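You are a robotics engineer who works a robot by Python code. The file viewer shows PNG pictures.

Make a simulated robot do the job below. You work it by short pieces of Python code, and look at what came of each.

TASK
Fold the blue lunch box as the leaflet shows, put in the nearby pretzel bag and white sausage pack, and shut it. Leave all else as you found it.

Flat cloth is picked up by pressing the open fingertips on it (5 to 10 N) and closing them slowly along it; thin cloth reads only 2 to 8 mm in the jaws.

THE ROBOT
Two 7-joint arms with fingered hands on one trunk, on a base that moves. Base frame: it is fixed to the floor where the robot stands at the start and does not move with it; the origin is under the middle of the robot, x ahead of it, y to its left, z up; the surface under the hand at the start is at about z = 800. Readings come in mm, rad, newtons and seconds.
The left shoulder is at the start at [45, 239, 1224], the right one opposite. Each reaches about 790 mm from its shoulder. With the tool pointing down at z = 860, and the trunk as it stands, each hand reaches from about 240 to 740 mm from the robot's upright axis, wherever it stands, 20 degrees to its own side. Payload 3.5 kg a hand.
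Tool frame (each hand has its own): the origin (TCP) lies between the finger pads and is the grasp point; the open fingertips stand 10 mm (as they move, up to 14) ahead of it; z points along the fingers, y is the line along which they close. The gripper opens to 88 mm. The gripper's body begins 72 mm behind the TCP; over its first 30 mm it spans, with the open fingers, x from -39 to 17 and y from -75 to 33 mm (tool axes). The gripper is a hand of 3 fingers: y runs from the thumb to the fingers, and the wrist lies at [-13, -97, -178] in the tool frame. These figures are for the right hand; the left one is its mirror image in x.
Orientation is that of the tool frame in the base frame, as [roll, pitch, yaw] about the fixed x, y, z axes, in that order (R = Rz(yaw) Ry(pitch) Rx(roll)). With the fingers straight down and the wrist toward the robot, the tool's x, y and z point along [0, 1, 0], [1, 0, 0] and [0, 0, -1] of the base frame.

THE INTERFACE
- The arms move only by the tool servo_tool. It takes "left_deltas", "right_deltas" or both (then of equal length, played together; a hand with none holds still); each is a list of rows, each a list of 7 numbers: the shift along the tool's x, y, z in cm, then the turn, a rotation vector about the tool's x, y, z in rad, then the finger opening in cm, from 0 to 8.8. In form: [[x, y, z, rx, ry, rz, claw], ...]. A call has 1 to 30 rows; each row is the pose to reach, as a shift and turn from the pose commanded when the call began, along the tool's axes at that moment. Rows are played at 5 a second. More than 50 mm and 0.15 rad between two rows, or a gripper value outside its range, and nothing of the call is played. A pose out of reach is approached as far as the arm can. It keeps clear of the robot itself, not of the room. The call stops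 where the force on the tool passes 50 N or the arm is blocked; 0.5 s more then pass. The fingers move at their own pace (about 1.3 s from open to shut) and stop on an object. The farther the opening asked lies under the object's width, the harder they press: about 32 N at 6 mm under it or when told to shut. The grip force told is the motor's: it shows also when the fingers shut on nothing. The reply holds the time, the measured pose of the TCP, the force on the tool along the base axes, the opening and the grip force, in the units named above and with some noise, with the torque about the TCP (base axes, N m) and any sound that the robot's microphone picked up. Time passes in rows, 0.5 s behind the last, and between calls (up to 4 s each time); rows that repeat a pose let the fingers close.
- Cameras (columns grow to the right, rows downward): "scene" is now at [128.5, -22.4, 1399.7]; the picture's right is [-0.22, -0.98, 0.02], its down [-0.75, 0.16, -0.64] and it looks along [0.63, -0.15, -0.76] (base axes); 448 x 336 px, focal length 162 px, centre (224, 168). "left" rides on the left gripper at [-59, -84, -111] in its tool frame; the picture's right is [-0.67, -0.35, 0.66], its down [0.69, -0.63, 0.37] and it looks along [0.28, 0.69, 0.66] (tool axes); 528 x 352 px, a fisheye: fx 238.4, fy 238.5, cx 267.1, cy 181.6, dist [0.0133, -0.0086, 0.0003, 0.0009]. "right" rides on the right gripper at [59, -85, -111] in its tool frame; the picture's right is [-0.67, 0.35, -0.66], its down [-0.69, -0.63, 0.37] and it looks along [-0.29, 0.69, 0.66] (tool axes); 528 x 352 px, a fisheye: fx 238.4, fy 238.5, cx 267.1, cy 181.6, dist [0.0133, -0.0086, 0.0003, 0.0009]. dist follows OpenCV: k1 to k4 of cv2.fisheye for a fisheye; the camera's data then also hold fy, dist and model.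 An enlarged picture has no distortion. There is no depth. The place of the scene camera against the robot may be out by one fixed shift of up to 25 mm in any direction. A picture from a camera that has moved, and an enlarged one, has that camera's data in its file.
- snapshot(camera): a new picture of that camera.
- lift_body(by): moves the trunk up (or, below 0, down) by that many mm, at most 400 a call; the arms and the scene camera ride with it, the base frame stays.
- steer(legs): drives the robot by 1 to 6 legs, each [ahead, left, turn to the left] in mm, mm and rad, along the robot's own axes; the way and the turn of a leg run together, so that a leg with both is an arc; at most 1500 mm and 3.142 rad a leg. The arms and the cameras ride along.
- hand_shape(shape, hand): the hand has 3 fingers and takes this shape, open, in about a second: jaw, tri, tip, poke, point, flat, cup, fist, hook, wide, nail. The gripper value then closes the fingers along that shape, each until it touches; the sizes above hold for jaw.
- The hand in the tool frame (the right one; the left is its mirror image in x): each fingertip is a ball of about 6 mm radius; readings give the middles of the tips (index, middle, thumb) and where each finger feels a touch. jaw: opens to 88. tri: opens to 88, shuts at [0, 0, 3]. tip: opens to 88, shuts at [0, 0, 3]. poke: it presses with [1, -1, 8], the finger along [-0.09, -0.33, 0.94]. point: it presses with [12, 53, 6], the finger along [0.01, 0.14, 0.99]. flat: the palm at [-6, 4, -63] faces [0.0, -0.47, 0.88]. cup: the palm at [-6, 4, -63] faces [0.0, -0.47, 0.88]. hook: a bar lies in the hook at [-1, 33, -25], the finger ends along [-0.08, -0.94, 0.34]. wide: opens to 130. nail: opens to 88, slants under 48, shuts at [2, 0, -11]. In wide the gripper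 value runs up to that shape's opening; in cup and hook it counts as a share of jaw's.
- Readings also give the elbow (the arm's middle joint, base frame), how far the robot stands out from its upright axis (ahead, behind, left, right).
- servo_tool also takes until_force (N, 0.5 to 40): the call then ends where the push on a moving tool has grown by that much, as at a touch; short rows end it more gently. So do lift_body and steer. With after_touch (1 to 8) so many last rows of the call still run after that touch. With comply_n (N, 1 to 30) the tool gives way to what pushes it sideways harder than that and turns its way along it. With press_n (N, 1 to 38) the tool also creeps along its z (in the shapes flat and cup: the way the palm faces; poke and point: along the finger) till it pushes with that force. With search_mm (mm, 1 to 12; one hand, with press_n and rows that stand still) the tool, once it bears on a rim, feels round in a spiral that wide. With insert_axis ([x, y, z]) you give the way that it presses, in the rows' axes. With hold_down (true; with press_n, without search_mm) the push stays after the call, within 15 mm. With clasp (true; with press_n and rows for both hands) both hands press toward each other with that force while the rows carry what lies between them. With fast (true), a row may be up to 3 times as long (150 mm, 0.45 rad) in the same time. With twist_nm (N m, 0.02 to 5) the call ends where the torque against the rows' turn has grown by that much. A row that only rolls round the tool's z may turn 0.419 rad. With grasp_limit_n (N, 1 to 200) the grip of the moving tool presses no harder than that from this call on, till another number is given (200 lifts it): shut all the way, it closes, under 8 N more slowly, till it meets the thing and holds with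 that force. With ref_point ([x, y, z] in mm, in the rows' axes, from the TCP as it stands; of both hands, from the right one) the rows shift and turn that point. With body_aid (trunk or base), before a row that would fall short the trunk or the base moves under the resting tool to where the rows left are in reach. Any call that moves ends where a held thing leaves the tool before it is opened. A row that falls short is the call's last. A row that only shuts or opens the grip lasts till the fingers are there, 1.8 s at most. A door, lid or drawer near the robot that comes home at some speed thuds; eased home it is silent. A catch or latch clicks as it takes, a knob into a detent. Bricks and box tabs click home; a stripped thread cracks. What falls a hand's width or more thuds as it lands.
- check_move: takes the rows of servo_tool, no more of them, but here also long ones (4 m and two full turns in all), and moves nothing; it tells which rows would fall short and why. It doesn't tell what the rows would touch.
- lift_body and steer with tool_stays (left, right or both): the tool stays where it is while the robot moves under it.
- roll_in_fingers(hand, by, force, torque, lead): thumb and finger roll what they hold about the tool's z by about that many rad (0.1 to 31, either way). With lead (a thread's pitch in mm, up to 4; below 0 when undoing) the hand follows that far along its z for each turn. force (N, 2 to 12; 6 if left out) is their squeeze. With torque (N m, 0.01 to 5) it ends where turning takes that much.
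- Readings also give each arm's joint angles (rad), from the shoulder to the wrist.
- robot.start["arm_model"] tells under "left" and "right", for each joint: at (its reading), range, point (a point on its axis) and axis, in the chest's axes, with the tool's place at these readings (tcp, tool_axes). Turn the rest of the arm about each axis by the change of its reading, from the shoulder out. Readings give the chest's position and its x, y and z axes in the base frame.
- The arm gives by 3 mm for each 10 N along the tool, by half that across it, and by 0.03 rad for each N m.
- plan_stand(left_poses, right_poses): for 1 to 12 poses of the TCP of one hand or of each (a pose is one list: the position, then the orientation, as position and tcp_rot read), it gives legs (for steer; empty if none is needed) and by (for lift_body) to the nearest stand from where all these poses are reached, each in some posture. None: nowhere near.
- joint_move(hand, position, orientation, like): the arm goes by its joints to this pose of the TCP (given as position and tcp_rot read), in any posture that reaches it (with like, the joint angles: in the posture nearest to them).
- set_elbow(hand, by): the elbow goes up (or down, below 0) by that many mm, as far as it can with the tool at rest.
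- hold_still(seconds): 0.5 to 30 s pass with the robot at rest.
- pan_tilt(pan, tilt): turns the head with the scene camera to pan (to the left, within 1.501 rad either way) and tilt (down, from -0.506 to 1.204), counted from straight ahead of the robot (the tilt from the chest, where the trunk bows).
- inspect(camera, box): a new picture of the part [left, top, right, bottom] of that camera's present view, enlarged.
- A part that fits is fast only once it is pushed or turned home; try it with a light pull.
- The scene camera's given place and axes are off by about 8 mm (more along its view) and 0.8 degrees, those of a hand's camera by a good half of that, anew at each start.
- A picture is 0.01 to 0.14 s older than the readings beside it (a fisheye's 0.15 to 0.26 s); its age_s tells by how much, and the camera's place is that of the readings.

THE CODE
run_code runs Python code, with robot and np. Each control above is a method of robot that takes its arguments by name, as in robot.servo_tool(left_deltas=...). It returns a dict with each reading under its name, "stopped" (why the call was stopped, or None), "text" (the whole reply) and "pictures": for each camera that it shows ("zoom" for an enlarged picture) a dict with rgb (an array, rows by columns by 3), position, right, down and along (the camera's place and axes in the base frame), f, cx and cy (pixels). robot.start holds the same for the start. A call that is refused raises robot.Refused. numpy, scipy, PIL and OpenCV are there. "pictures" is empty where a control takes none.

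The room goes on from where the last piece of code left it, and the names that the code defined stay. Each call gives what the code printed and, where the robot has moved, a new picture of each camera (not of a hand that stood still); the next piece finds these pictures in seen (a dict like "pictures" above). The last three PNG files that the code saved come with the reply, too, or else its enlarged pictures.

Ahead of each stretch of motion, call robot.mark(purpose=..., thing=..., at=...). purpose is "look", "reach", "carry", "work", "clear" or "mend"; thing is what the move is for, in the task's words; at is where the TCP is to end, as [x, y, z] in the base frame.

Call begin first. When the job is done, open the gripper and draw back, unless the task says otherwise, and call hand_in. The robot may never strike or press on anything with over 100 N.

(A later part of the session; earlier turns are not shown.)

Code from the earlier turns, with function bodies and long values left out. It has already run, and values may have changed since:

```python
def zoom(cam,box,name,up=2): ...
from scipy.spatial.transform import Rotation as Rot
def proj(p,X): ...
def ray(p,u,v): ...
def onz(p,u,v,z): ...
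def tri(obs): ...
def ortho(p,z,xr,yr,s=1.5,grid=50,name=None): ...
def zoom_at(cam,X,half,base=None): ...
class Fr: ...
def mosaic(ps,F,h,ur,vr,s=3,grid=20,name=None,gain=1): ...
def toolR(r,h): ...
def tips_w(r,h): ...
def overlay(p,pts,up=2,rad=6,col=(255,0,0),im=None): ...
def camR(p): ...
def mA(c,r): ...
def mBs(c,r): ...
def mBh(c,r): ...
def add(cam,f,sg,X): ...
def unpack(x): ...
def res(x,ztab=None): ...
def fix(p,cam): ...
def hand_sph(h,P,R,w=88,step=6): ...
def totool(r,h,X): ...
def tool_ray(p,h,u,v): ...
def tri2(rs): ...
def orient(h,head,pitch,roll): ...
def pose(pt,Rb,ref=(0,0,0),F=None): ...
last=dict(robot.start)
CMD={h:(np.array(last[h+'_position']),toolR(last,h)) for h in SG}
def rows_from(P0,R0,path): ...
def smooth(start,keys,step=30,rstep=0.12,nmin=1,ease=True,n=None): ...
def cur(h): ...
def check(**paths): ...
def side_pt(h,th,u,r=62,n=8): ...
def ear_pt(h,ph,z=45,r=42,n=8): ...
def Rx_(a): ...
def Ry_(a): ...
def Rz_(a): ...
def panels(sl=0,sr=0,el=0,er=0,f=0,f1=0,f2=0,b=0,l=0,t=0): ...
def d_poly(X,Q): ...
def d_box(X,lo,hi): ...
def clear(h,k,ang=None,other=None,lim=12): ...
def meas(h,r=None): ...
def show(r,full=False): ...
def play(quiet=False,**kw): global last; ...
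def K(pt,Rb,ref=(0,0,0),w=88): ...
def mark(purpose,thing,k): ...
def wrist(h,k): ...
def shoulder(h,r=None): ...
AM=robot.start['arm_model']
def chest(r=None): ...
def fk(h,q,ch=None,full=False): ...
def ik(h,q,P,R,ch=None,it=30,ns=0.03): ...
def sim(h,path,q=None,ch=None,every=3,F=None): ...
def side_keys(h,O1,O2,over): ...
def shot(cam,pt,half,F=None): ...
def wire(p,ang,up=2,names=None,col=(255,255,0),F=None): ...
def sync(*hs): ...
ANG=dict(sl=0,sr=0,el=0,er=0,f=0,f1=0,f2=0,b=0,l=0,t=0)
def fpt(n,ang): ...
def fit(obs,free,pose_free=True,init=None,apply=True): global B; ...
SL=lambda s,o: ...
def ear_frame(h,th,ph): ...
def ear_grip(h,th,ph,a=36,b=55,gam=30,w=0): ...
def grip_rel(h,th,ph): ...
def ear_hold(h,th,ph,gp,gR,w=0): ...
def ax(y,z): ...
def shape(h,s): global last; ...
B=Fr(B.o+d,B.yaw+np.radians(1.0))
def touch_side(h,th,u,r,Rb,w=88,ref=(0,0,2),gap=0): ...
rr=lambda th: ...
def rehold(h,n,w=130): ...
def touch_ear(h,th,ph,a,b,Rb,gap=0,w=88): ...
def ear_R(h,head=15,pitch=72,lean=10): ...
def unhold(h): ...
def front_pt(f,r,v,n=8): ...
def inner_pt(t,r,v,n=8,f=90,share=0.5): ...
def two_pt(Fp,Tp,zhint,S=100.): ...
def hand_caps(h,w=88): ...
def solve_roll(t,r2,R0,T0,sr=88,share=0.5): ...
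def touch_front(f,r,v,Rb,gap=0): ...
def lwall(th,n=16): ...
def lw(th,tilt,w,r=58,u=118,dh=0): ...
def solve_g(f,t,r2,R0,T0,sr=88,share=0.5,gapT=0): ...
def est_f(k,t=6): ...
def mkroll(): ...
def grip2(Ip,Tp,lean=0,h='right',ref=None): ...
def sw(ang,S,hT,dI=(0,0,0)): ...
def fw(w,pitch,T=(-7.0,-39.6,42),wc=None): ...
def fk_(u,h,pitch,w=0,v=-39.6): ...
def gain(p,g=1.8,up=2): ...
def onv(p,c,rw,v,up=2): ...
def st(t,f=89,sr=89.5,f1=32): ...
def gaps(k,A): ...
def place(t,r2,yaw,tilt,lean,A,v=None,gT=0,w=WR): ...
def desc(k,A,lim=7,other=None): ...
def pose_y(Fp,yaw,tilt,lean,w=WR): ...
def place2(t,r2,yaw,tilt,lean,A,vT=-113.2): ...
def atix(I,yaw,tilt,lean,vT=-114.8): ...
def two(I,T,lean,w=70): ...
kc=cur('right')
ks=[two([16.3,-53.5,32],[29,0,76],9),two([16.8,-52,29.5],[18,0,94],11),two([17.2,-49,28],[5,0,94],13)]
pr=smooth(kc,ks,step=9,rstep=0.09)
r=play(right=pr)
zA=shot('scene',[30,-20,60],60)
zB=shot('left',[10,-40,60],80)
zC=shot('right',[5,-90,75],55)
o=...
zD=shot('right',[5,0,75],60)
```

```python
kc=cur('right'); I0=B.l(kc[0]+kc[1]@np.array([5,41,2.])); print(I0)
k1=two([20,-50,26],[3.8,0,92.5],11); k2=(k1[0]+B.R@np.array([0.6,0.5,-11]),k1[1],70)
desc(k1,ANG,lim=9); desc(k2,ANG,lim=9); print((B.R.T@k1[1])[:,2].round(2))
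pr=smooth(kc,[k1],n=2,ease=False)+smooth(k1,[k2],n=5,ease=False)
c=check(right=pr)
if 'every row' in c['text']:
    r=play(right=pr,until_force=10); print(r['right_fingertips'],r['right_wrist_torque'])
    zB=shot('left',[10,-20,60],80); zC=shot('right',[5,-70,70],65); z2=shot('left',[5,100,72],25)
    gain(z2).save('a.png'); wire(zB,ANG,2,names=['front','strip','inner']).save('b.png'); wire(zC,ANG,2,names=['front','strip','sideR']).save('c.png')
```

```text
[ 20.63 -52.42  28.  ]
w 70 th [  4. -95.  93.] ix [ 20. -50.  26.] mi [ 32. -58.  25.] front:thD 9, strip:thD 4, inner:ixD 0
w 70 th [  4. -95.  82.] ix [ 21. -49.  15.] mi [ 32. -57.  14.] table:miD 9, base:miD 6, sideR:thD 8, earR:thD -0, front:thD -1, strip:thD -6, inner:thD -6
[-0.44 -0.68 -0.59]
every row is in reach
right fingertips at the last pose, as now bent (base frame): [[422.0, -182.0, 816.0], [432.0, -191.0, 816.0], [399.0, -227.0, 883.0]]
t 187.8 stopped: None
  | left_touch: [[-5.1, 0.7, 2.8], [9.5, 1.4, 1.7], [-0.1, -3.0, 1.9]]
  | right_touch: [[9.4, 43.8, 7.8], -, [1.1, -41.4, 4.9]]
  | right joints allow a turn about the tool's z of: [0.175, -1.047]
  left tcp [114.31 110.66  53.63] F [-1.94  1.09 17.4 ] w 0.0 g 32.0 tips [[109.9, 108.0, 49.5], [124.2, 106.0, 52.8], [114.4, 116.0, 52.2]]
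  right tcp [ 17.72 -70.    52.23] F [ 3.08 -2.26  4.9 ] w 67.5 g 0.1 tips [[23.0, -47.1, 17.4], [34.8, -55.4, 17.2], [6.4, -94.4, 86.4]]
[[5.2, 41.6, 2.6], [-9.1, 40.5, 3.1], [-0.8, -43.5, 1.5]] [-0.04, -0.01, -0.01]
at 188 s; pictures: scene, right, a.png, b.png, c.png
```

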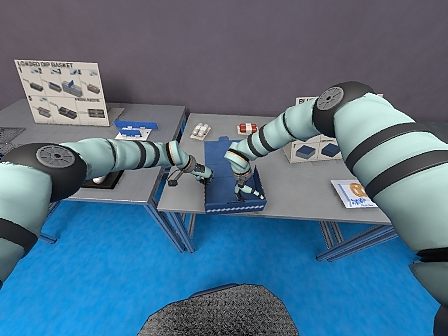

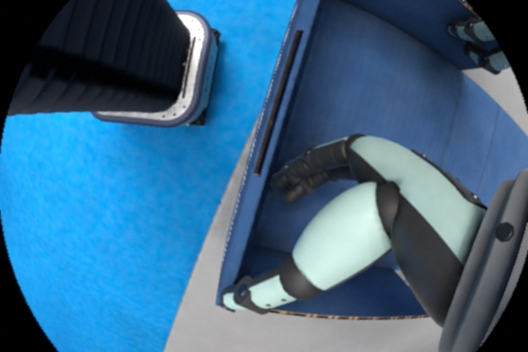

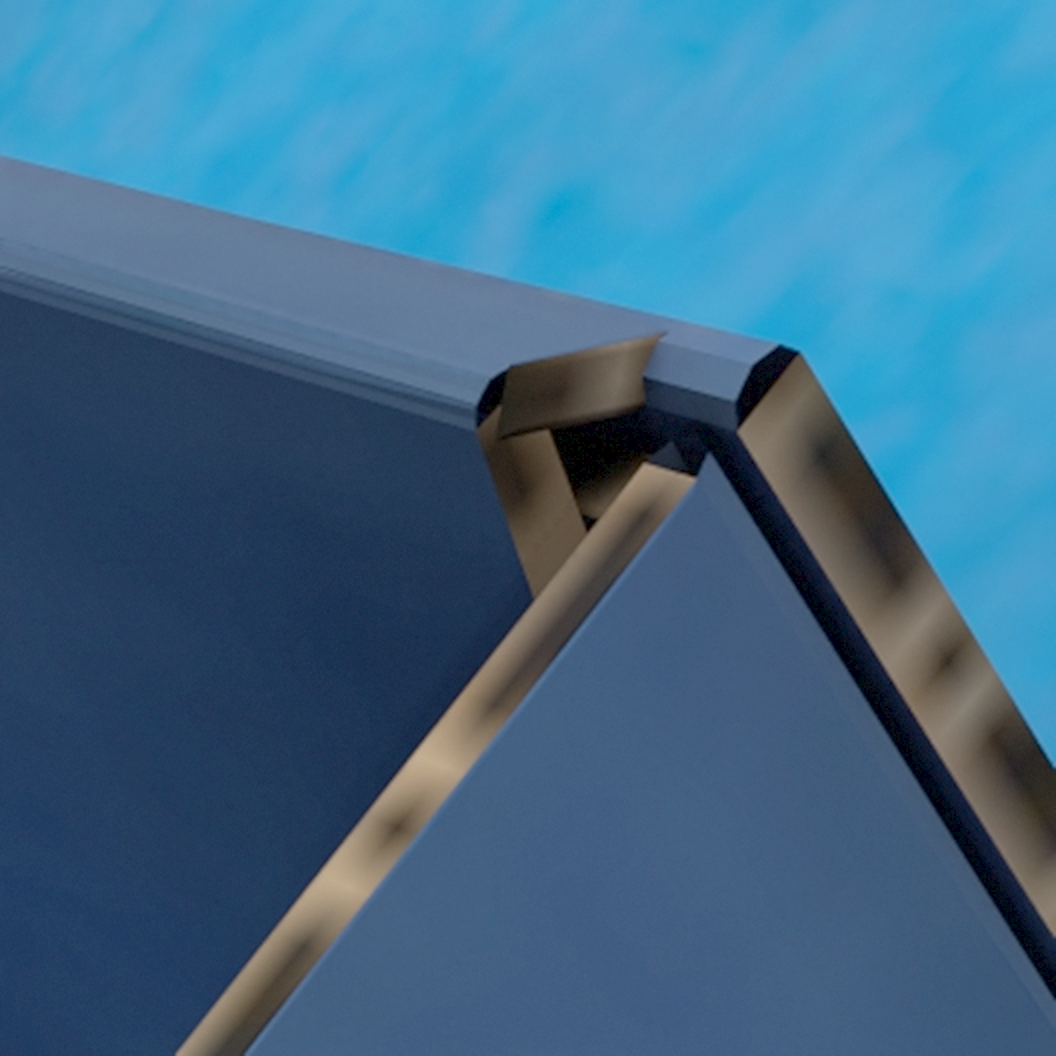

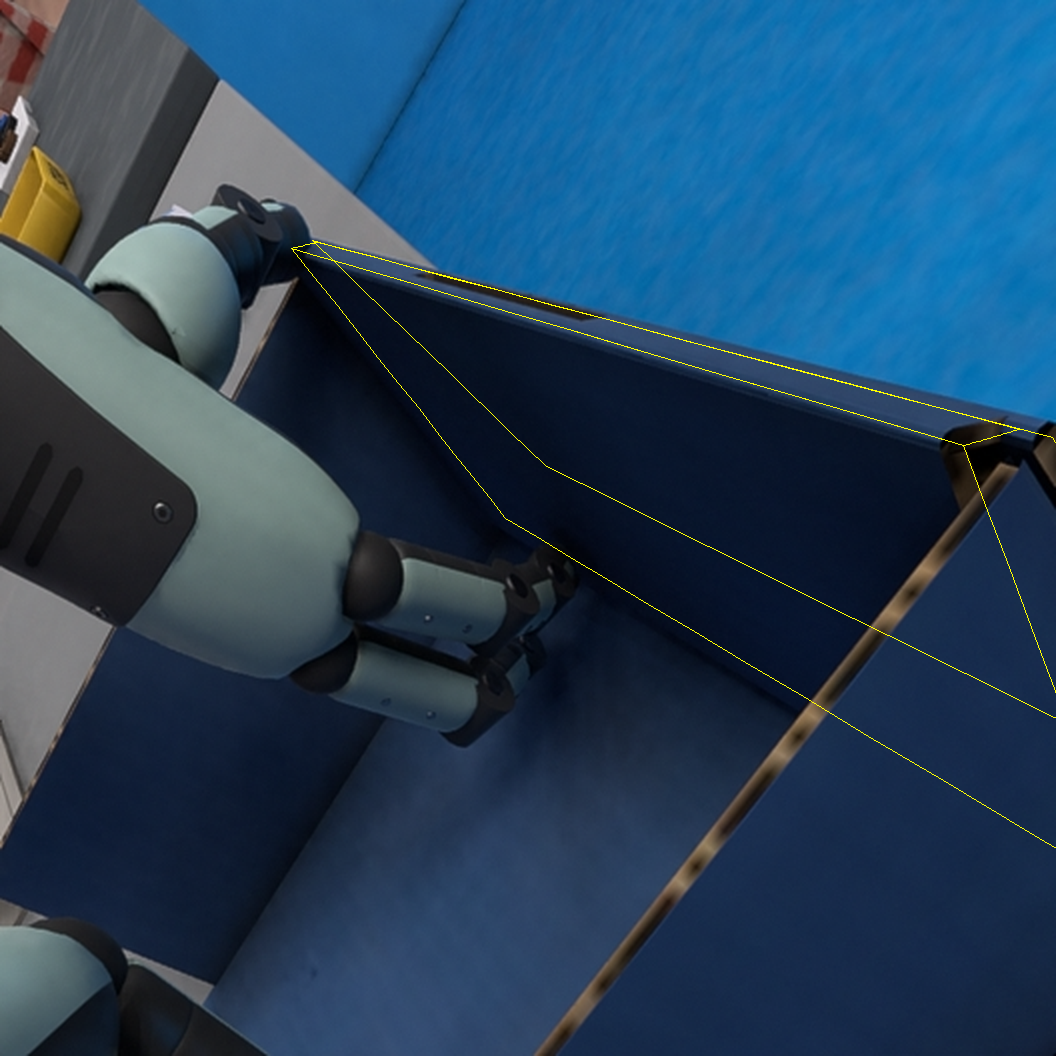

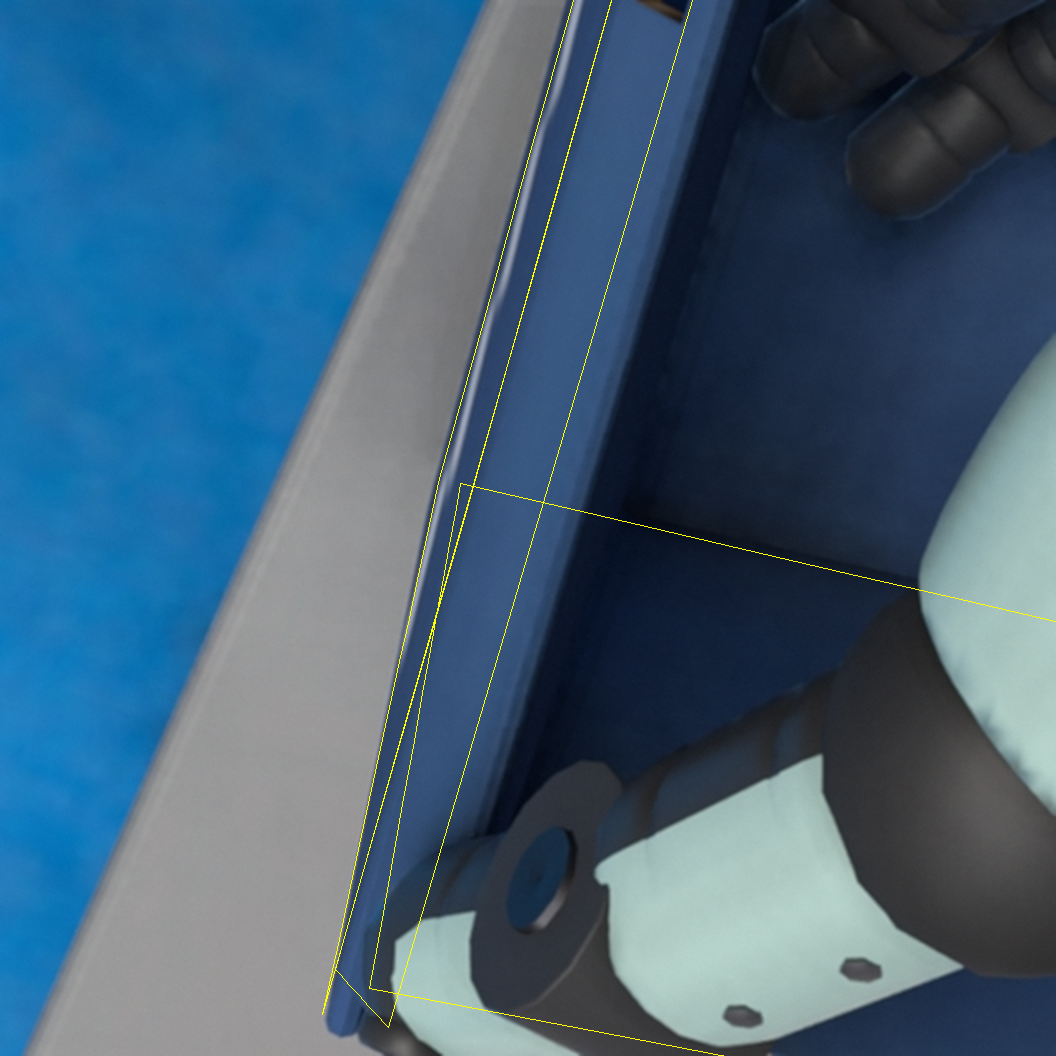

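```python
kc=cur('right')
k1=two([15,-46,16],[3.8,0,80],16); k2=two([9.5,-42,15],[3.8,0,77],21)
desc(k1,ANG,lim=5); desc(k2,ANG,lim=5,other=(*meas('left'),0)); print((B.R.T@k2[1])[:,2].round(2))
pr=smooth(kc,[k1,k2],n=7)
c=check(right=pr)
if 'every row' in c['text']:
    r=play(right=pr); print(r['right_fingertips'],r['right_wrist_torque'])
    zB=shot('left',[10,-20,40],80); zC=shot('right',[5,-70,60],65); z2=shot('left',[5,100,72],25)
    gain(z2).save('a.png'); gain(zB,1.8).save('b.png'); gain(zC,1.6).save('c.png')
```

```text
w 70 th [  4. -96.  80.] ix [ 15. -46.  16.] mi [ 27. -53.  14.] earR:thD -2, front:thD -2, strip:thD -6, inner:thD -7
w 70 th [  4. -96.  77.] ix [ 10. -42.  15.] mi [ 22. -48.  12.] base:miD 5, earR:thD -4, front:thD -3, strip:thD -4, inner:ixD -7
[-0.43 -0.65 -0.62]
every row is in reach
right fingertips at the last pose, as now bent (base frame): [[410.0, -173.0, 817.0], [423.0, -181.0, 814.0], [399.0, -229.0, 881.0]]
t 189.7 stopped: None
  | left_touch: [[-5.2, 1.2, 2.8], [10.5, 0.4, 1.7], [0.4, -1.6, 2.6]]
  | right_touch: [[8.9, 43.9, 7.9], -, -]
  | right joints allow a turn about the tool's z of: [0.175, -1.047]
  left tcp [114.09 110.83  53.53] F [-2.83  0.98 16.4 ] w 0.0 g 31.3 tips [[109.7, 108.2, 49.4], [124.0, 106.2, 52.7], [114.2, 116.2, 52.1]]
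  right tcp [ 12.63 -66.85  46.63] F [4.41 1.01 1.7 ] w 67.9 g 0.0 tips [[12.8, -40.4, 14.6], [25.1, -46.7, 12.4], [4.8, -91.9, 73.4]]
[[4.9, 41.1, 2.9], [-9.1, 40.5, 3.1], [1.6, -37.4, 2.8]] [0.05, -0.15, -0.08]
at 190 s; pictures: scene, right, a.png, b.png, c.png
```

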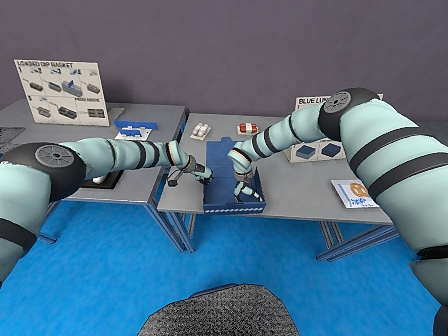

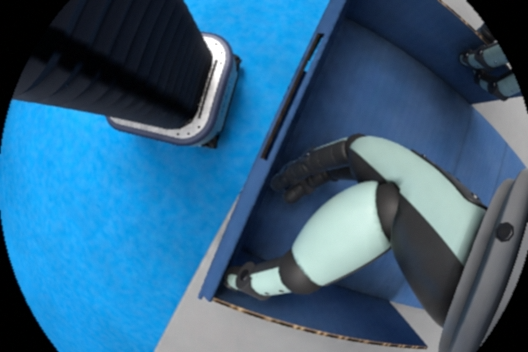

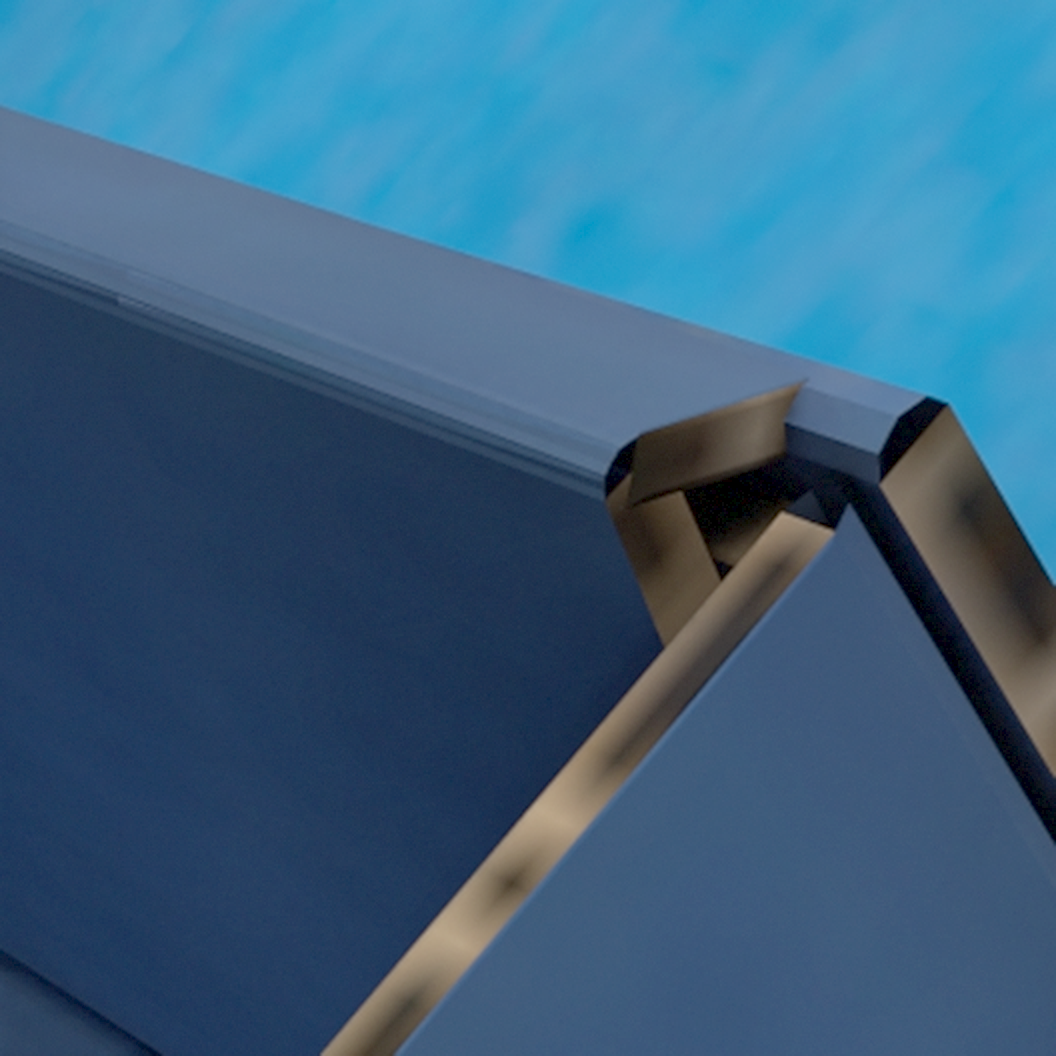

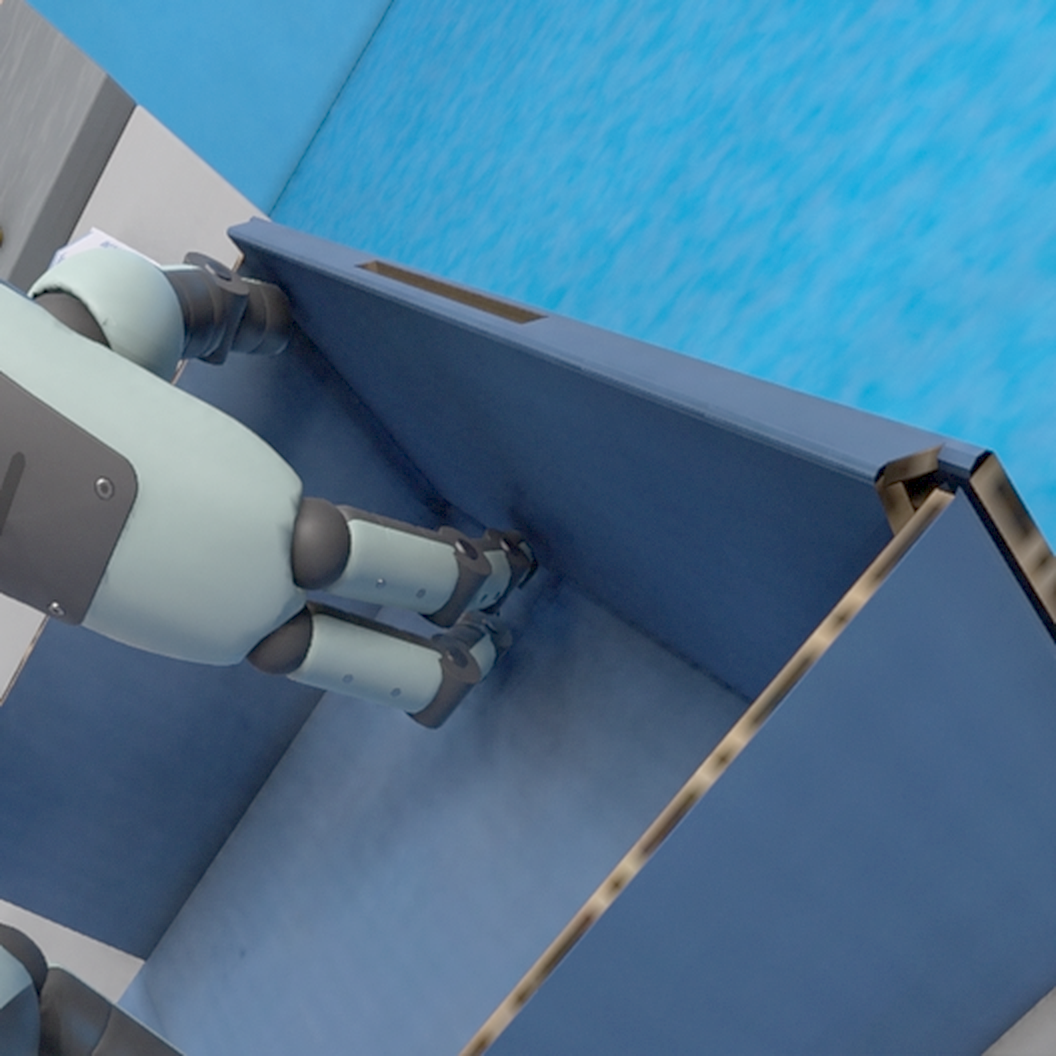

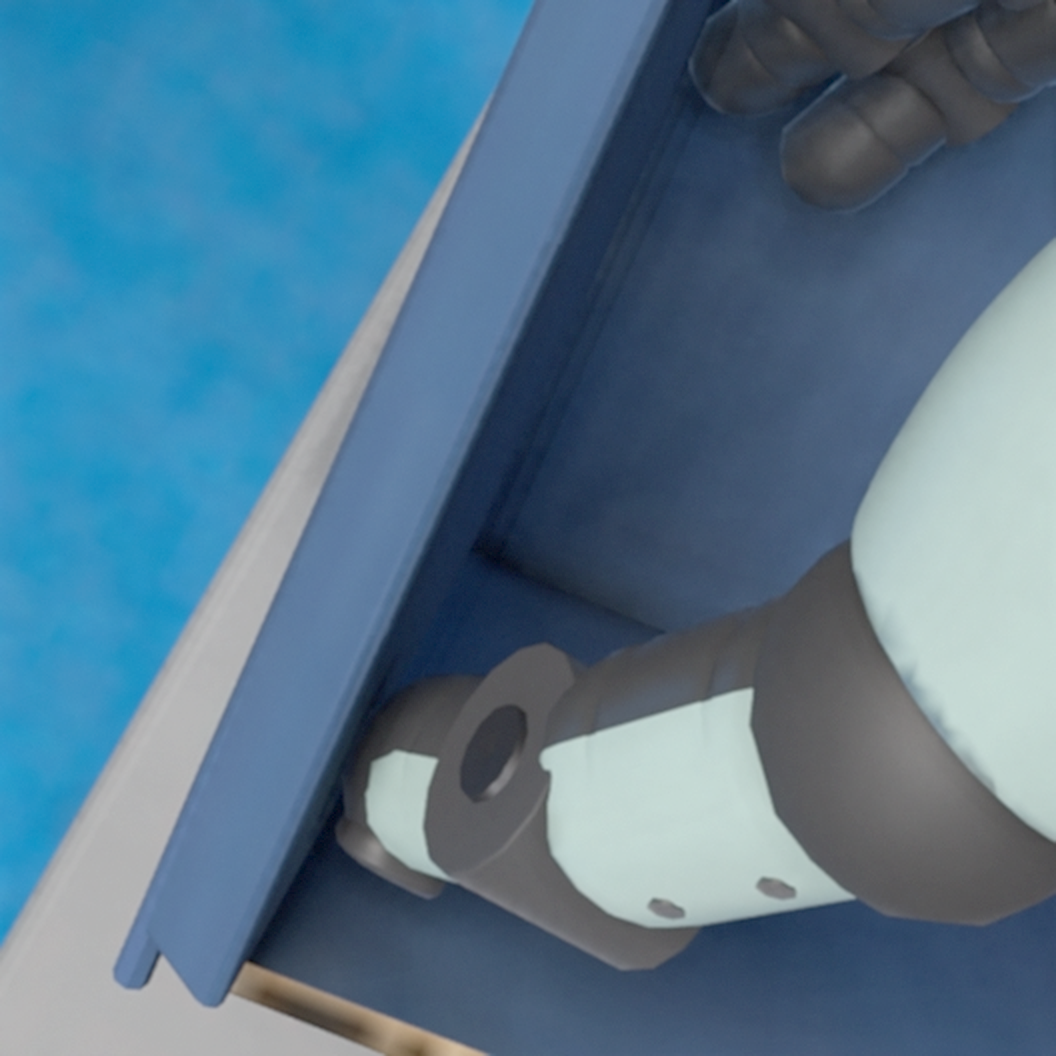

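```python
zA=shot('scene',[90,0,40],110); zB2=shot('left',[30,40,40],140); zC2=shot('right',[40,0,40],150)
gain(zA,1.3).save('a.png'); gain(zB2,1.4).save('b.png'); gain(zC2,1.4).save('c.png')
```

```text
at 190 s; pictures: a.png, b.png, c.png
```

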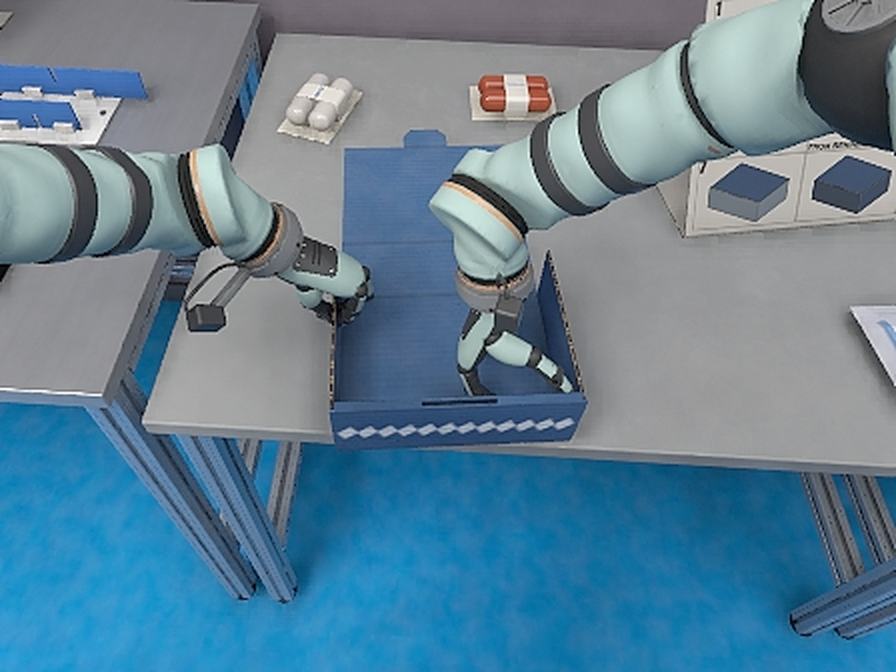

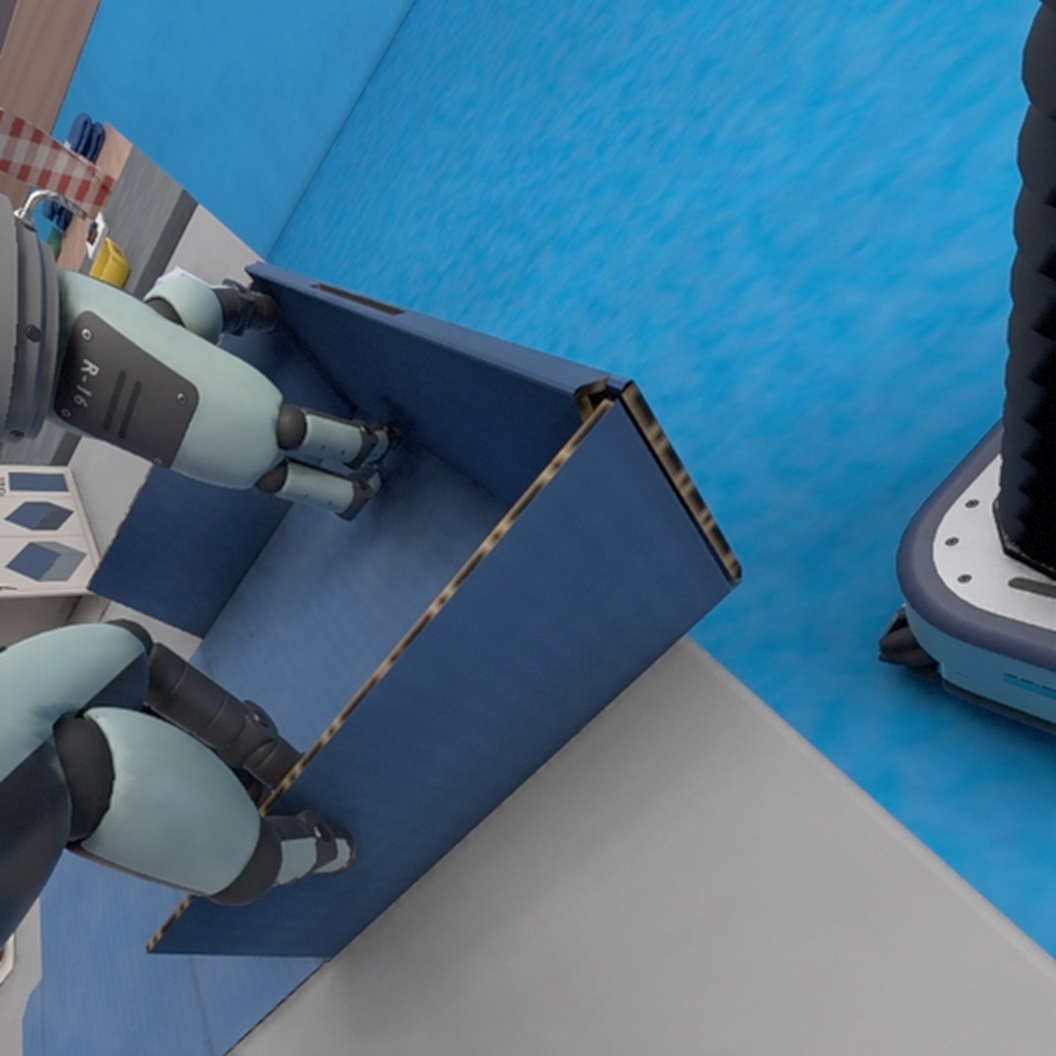

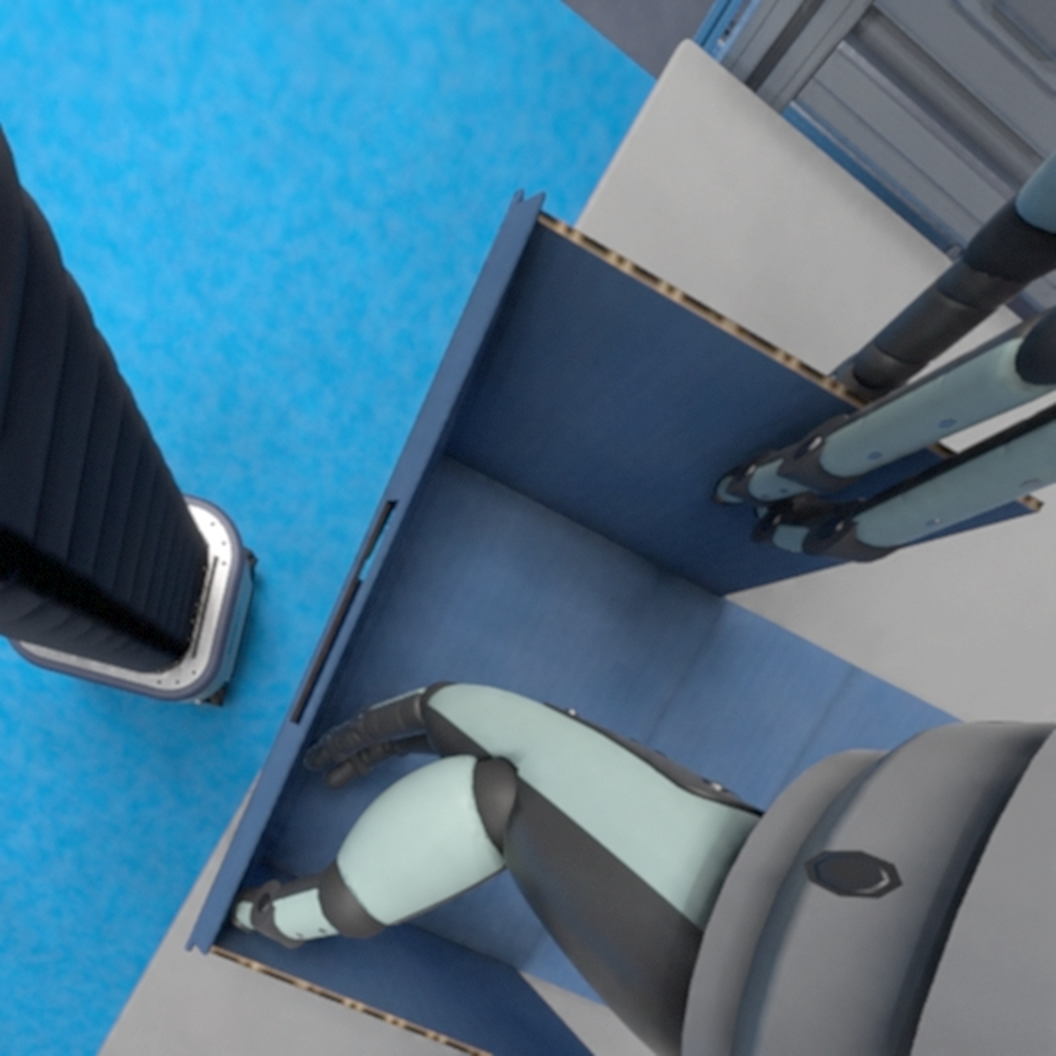

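```python
o=[(zA,336,450,2,(-1,113,-0.8)),(zA,571,441,2,(-1,-113,-0.8)),(zA,549,253,2,('sideR',2)),(zA,344,148,2,('lid',2)),
(zB2,613,402,2,('sideL',3)),(zB2,150,949,2,('sideL',2)),(zB2,90,589,2,('sideR',2)),(zB2,740,580,2,(-1,113,-0.8)),(zB2,628,388,2,(-0.8,113,78)),(zB2,203,637,2,(174,-112,0)),(zB2,330,960,2,(175,113,-0.8)),
(zC2,521,193,2,(-0.8,113,79)),(zC2,190,948,2,(-0.8,-113,79)),(zC2,1040,503,2,('sideL',2)),(zC2,722,596,2,(174.5,112,0)),(zC2,383,501,2,(0,33,81)),(zC2,291,721,2,(0,-33,81))]
F,a=fit(o,['sl','sr'])
show(last)
for p,c,rw in [(zB2,510,503),(zB2,420,445),(zC2,447,455)]: print('inner foot',B.l(onz(p,c/2,rw/2,B.o[2]+5)).round(1))
kc=cur('right'); kR=(kc[0]+B.R@np.array([1.5,0,-12.5]),kc[1],70); desc(kR,ANG,lim=5)
RC=ax([1,0,0],[0,0,-1])
def lk(u,v,h,w,yaw=0,pitch=0): return K([u,v,h],Rz_(yaw)@Ry_(-pitch)@RC,w=w)
for vv in (50,62):
  for yw in (0,-10):
    k=lk(3,vv,27,30,yw); print(vv,yw,clear('left',k,ANG,other=kR,lim=14),np.linalg.norm(wrist('left',k)-shoulder('left')).round())
```

```text
res [0.9 0.1 2.6 1.3 0.8 1.8 2.5 1.5 1.  0.6 1.  1.8 3.1 2.1 0.2 1.4 1.5]
origin in B0 [-40.7  -43.62   0.  ] yaw 6.73 {'sl': np.float64(89.8), 'sr': np.float64(91.5)}
t 189.7 stopped: None
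  | left_touch: [[-5.2, 1.2, 2.8], [10.5, 0.4, 1.7], [0.4, -1.6, 2.6]]
  | right_touch: [[8.9, 43.9, 7.9], -, -]
  | right joints allow a turn about the tool's z of: [0.175, -1.047]
  left tcp [114.75 110.47  53.53] F [-2.87  0.86 16.4 ] w 0.0 g 31.3 tips [[110.4, 107.6, 49.4], [124.9, 106.3, 52.7], [114.6, 115.8, 52.1]]
  right tcp [ 20.91 -71.35  46.63] F [4.37 1.19 1.7 ] w 67.9 g 0.0 tips [[19.9, -45.0, 14.6], [32.5, -50.7, 12.4], [14.1, -96.7, 73.4]]
inner foot [14.2 32.   5. ]
inner foot [ 14.5 -35.6   5. ]
inner foot [ 17.7 107.1   5. ]
w 70 th [  15. -100.   64.] ix [ 18. -47.   2.] mi [ 31. -52.  -1.] table:miD -5, base:miD -6, sideR:thD 3, inner:ixD -4
50 0 earL:thenar 11, front:thenar 3, strip:thenar 3, inner:miD 4 455.0
50 -10 earL:thenar 10, front:thenar 3, strip:thenar 3, inner:ixD 3, hand:ixP 11 449.0
62 0 earL:thenar 8, front:thenar 3, strip:thenar 3, inner:miD 4 449.0
62 -10 earL:thenar 7, front:thenar 3, strip:thenar 3, inner:ixD 3 443.0
at 190 s; pictures: none, as the robot has not moved
```

```python
pr=smooth(kc,[kR],n=4,ease=False)
mark('work','blue lunch box: pin the floor at the foot of the inner wall',kR)
r=play(right=pr,until_force=13); print(r['right_fingertips'],r['right_wrist_torque'])
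zC=shot('right',[15,-50,20],50); gain(zC,1.8).save('c.png')
unhold('left'); P,R=CMD['left']; pb=B.l(P); print(pb)
k0=(P+B.R@np.array([0,1.5,1]),R,22)
k1=(B.w([100,108,102]),B.R@Rz_(15)@B.R.T@R,30)
k2=K([50,85,112],Rz_(-40)@RC,w=32); k3=lk(5,60,100,32,-5); k4=lk(5,58,60,32); k5=lk(5,58,22,32)
pl=[k0,k0]+smooth(k0,[(B.w([112,112,82]),R,28),k1,k2,k3,k4],step=22,rstep=0.13)
for k in pl: print(B.l(k[0]).round(),round(k[2]),clear('left',k,ANG,other=(*meas('right'),70),lim=8))
check(left=pl+[k5])
```

```text
t 191.0 stopped: None
  | left_touch: [[-5.1, 1.7, 2.9], [10.8, 0.9, 1.6], [0.1, -1.6, 2.3]]
  | right_touch: [[4.8, 40.9, 8.2], [-10.8, 49.7, -3.4], -]
  | right joints allow a turn about the tool's z of: [0.175, -0.873]
  left tcp [114.64 110.55  53.43] F [-1.8 -1.4 16.6] w 0.0 g 31.6 tips [[110.3, 107.7, 49.3], [124.8, 106.4, 52.6], [114.5, 115.9, 52.0]]
  right tcp [ 20.92 -70.14  37.13] F [ 2.17  1.66 12.3 ] w 66.0 g 0.0 tips [[18.6, -45.7, 6.3], [32.3, -52.2, 7.0], [15.2, -98.4, 67.1]]
[[5.6, 38.8, 4.3], [-9.2, 35.6, 2.7], [0.2, -41.6, 2.0]] [0.34, -0.24, -0.08]
[115.32 110.69  48.46]
[115. 112.  49.] 22 
[115. 112.  49.] 22 
[115. 112.  63.] 24 
[112. 112.  81.] 28 
[108. 111.  93.] 29 
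[102. 109. 101.] 30 
[ 94. 106. 105.] 30 
[ 84. 102. 107.] 31 
[ 74.  97. 110.] 31 
[ 63.  91. 111.] 32 
[ 52.  86. 112.] 32 
[ 42.  81. 112.] 32 
[ 30.  75. 111.] 32 
[ 19.  69. 109.] 32 
[ 10.  64. 105.] 32 
[  5.  61. 102.] 32 
[ 5. 59. 92.] 32 
[ 5. 58. 72.] 32 
[ 5. 58. 60.] 32 
every row is in reach
left fingertips at the last pose, as now bent (base frame): [[418.0, -73.0, 820.0], [421.0, -59.0, 821.0], [411.0, -67.0, 821.0]]
at 191 s; pictures: scene, right, c.png
```

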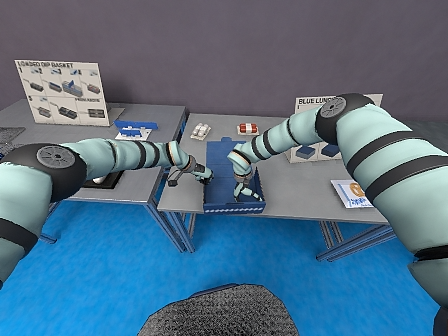

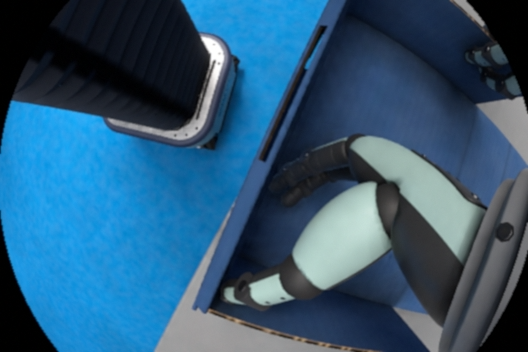

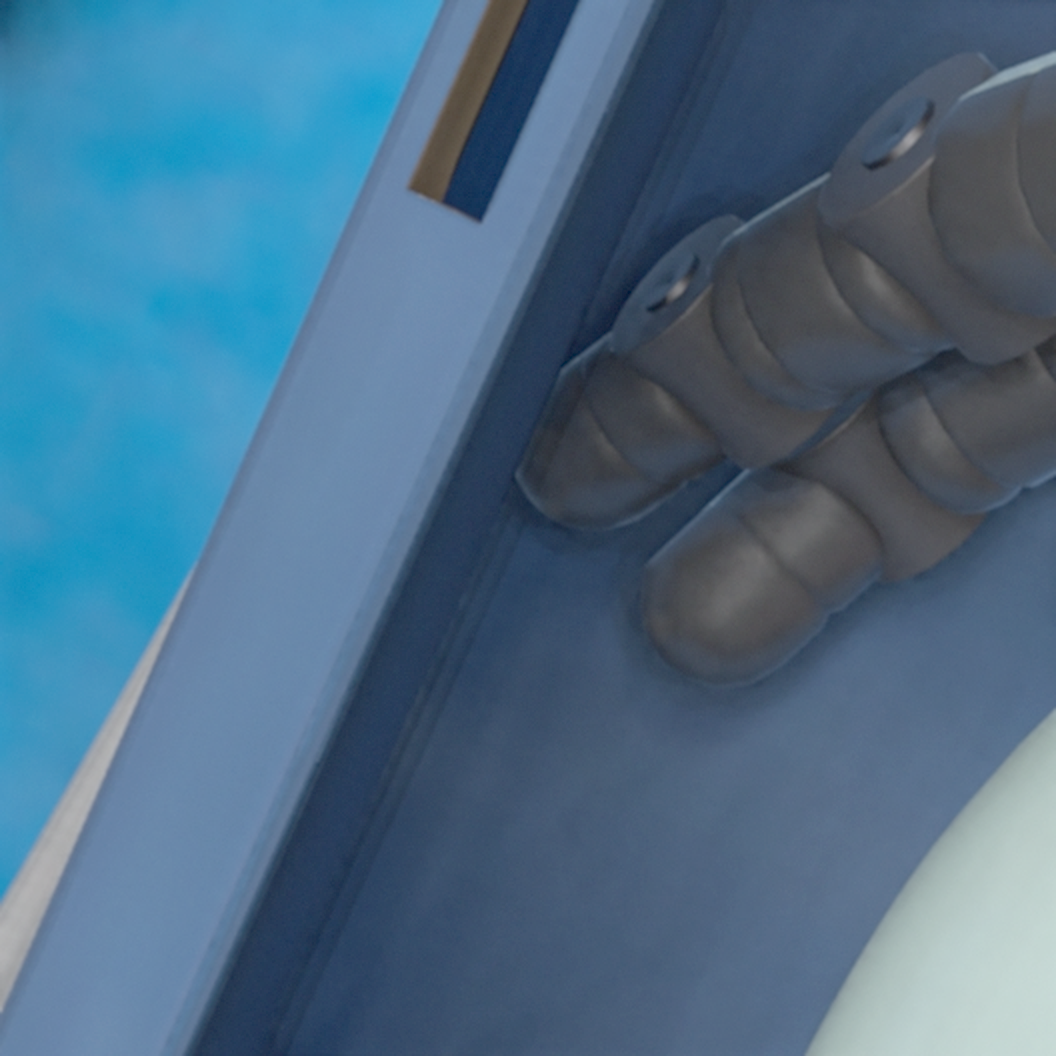

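```python
k0=(B.w([114.6,111.5,54]),R,22)
pl=[k0]+smooth(k0,[(B.w([112,112,82]),R,28),k1,k2,k3,k4],step=24,rstep=0.135)
mark('reach','blue lunch box: double front wall',k5); r=play(left=pl)
zA=shot('scene',[40,0,50],70); zB=shot('left',[5,40,60],75); zC=shot('right',[10,0,50],130)
wire(zA,ANG,2,names=['base','sideR','sideL','front']).save('a.png'); wire(zB,ANG,2,names=['front','strip','sideL']).save('b.png'); wire(zC,ANG,2,names=['front','strip','sideL','sideR']).save('c.png')
```

```text
t 194.9 stopped: None
  | right_touch: [[4.7, 44.2, 7.6], [-13.1, 46.1, 4.9], -]
  | left joints allow a turn about the tool's z of: [2.793, -0.873]
  left tcp [ 3.72 59.57 57.33] F [ 0.03 -0.2  -0.4 ] w 31.9 g 0.0 tips [[24.8, 54.7, 54.4], [24.1, 68.3, 54.6], [-19.6, 60.0, 55.3]]
  right tcp [ 20.9  -70.64  40.03] F [-1.38 -3.46 25.6 ] w 68.5 g 0.1 tips [[19.9, -43.2, 7.7], [31.9, -50.1, 6.1], [15.1, -99.0, 70.0]]
at 195 s; pictures: scene, left, a.png, b.png, c.png
```

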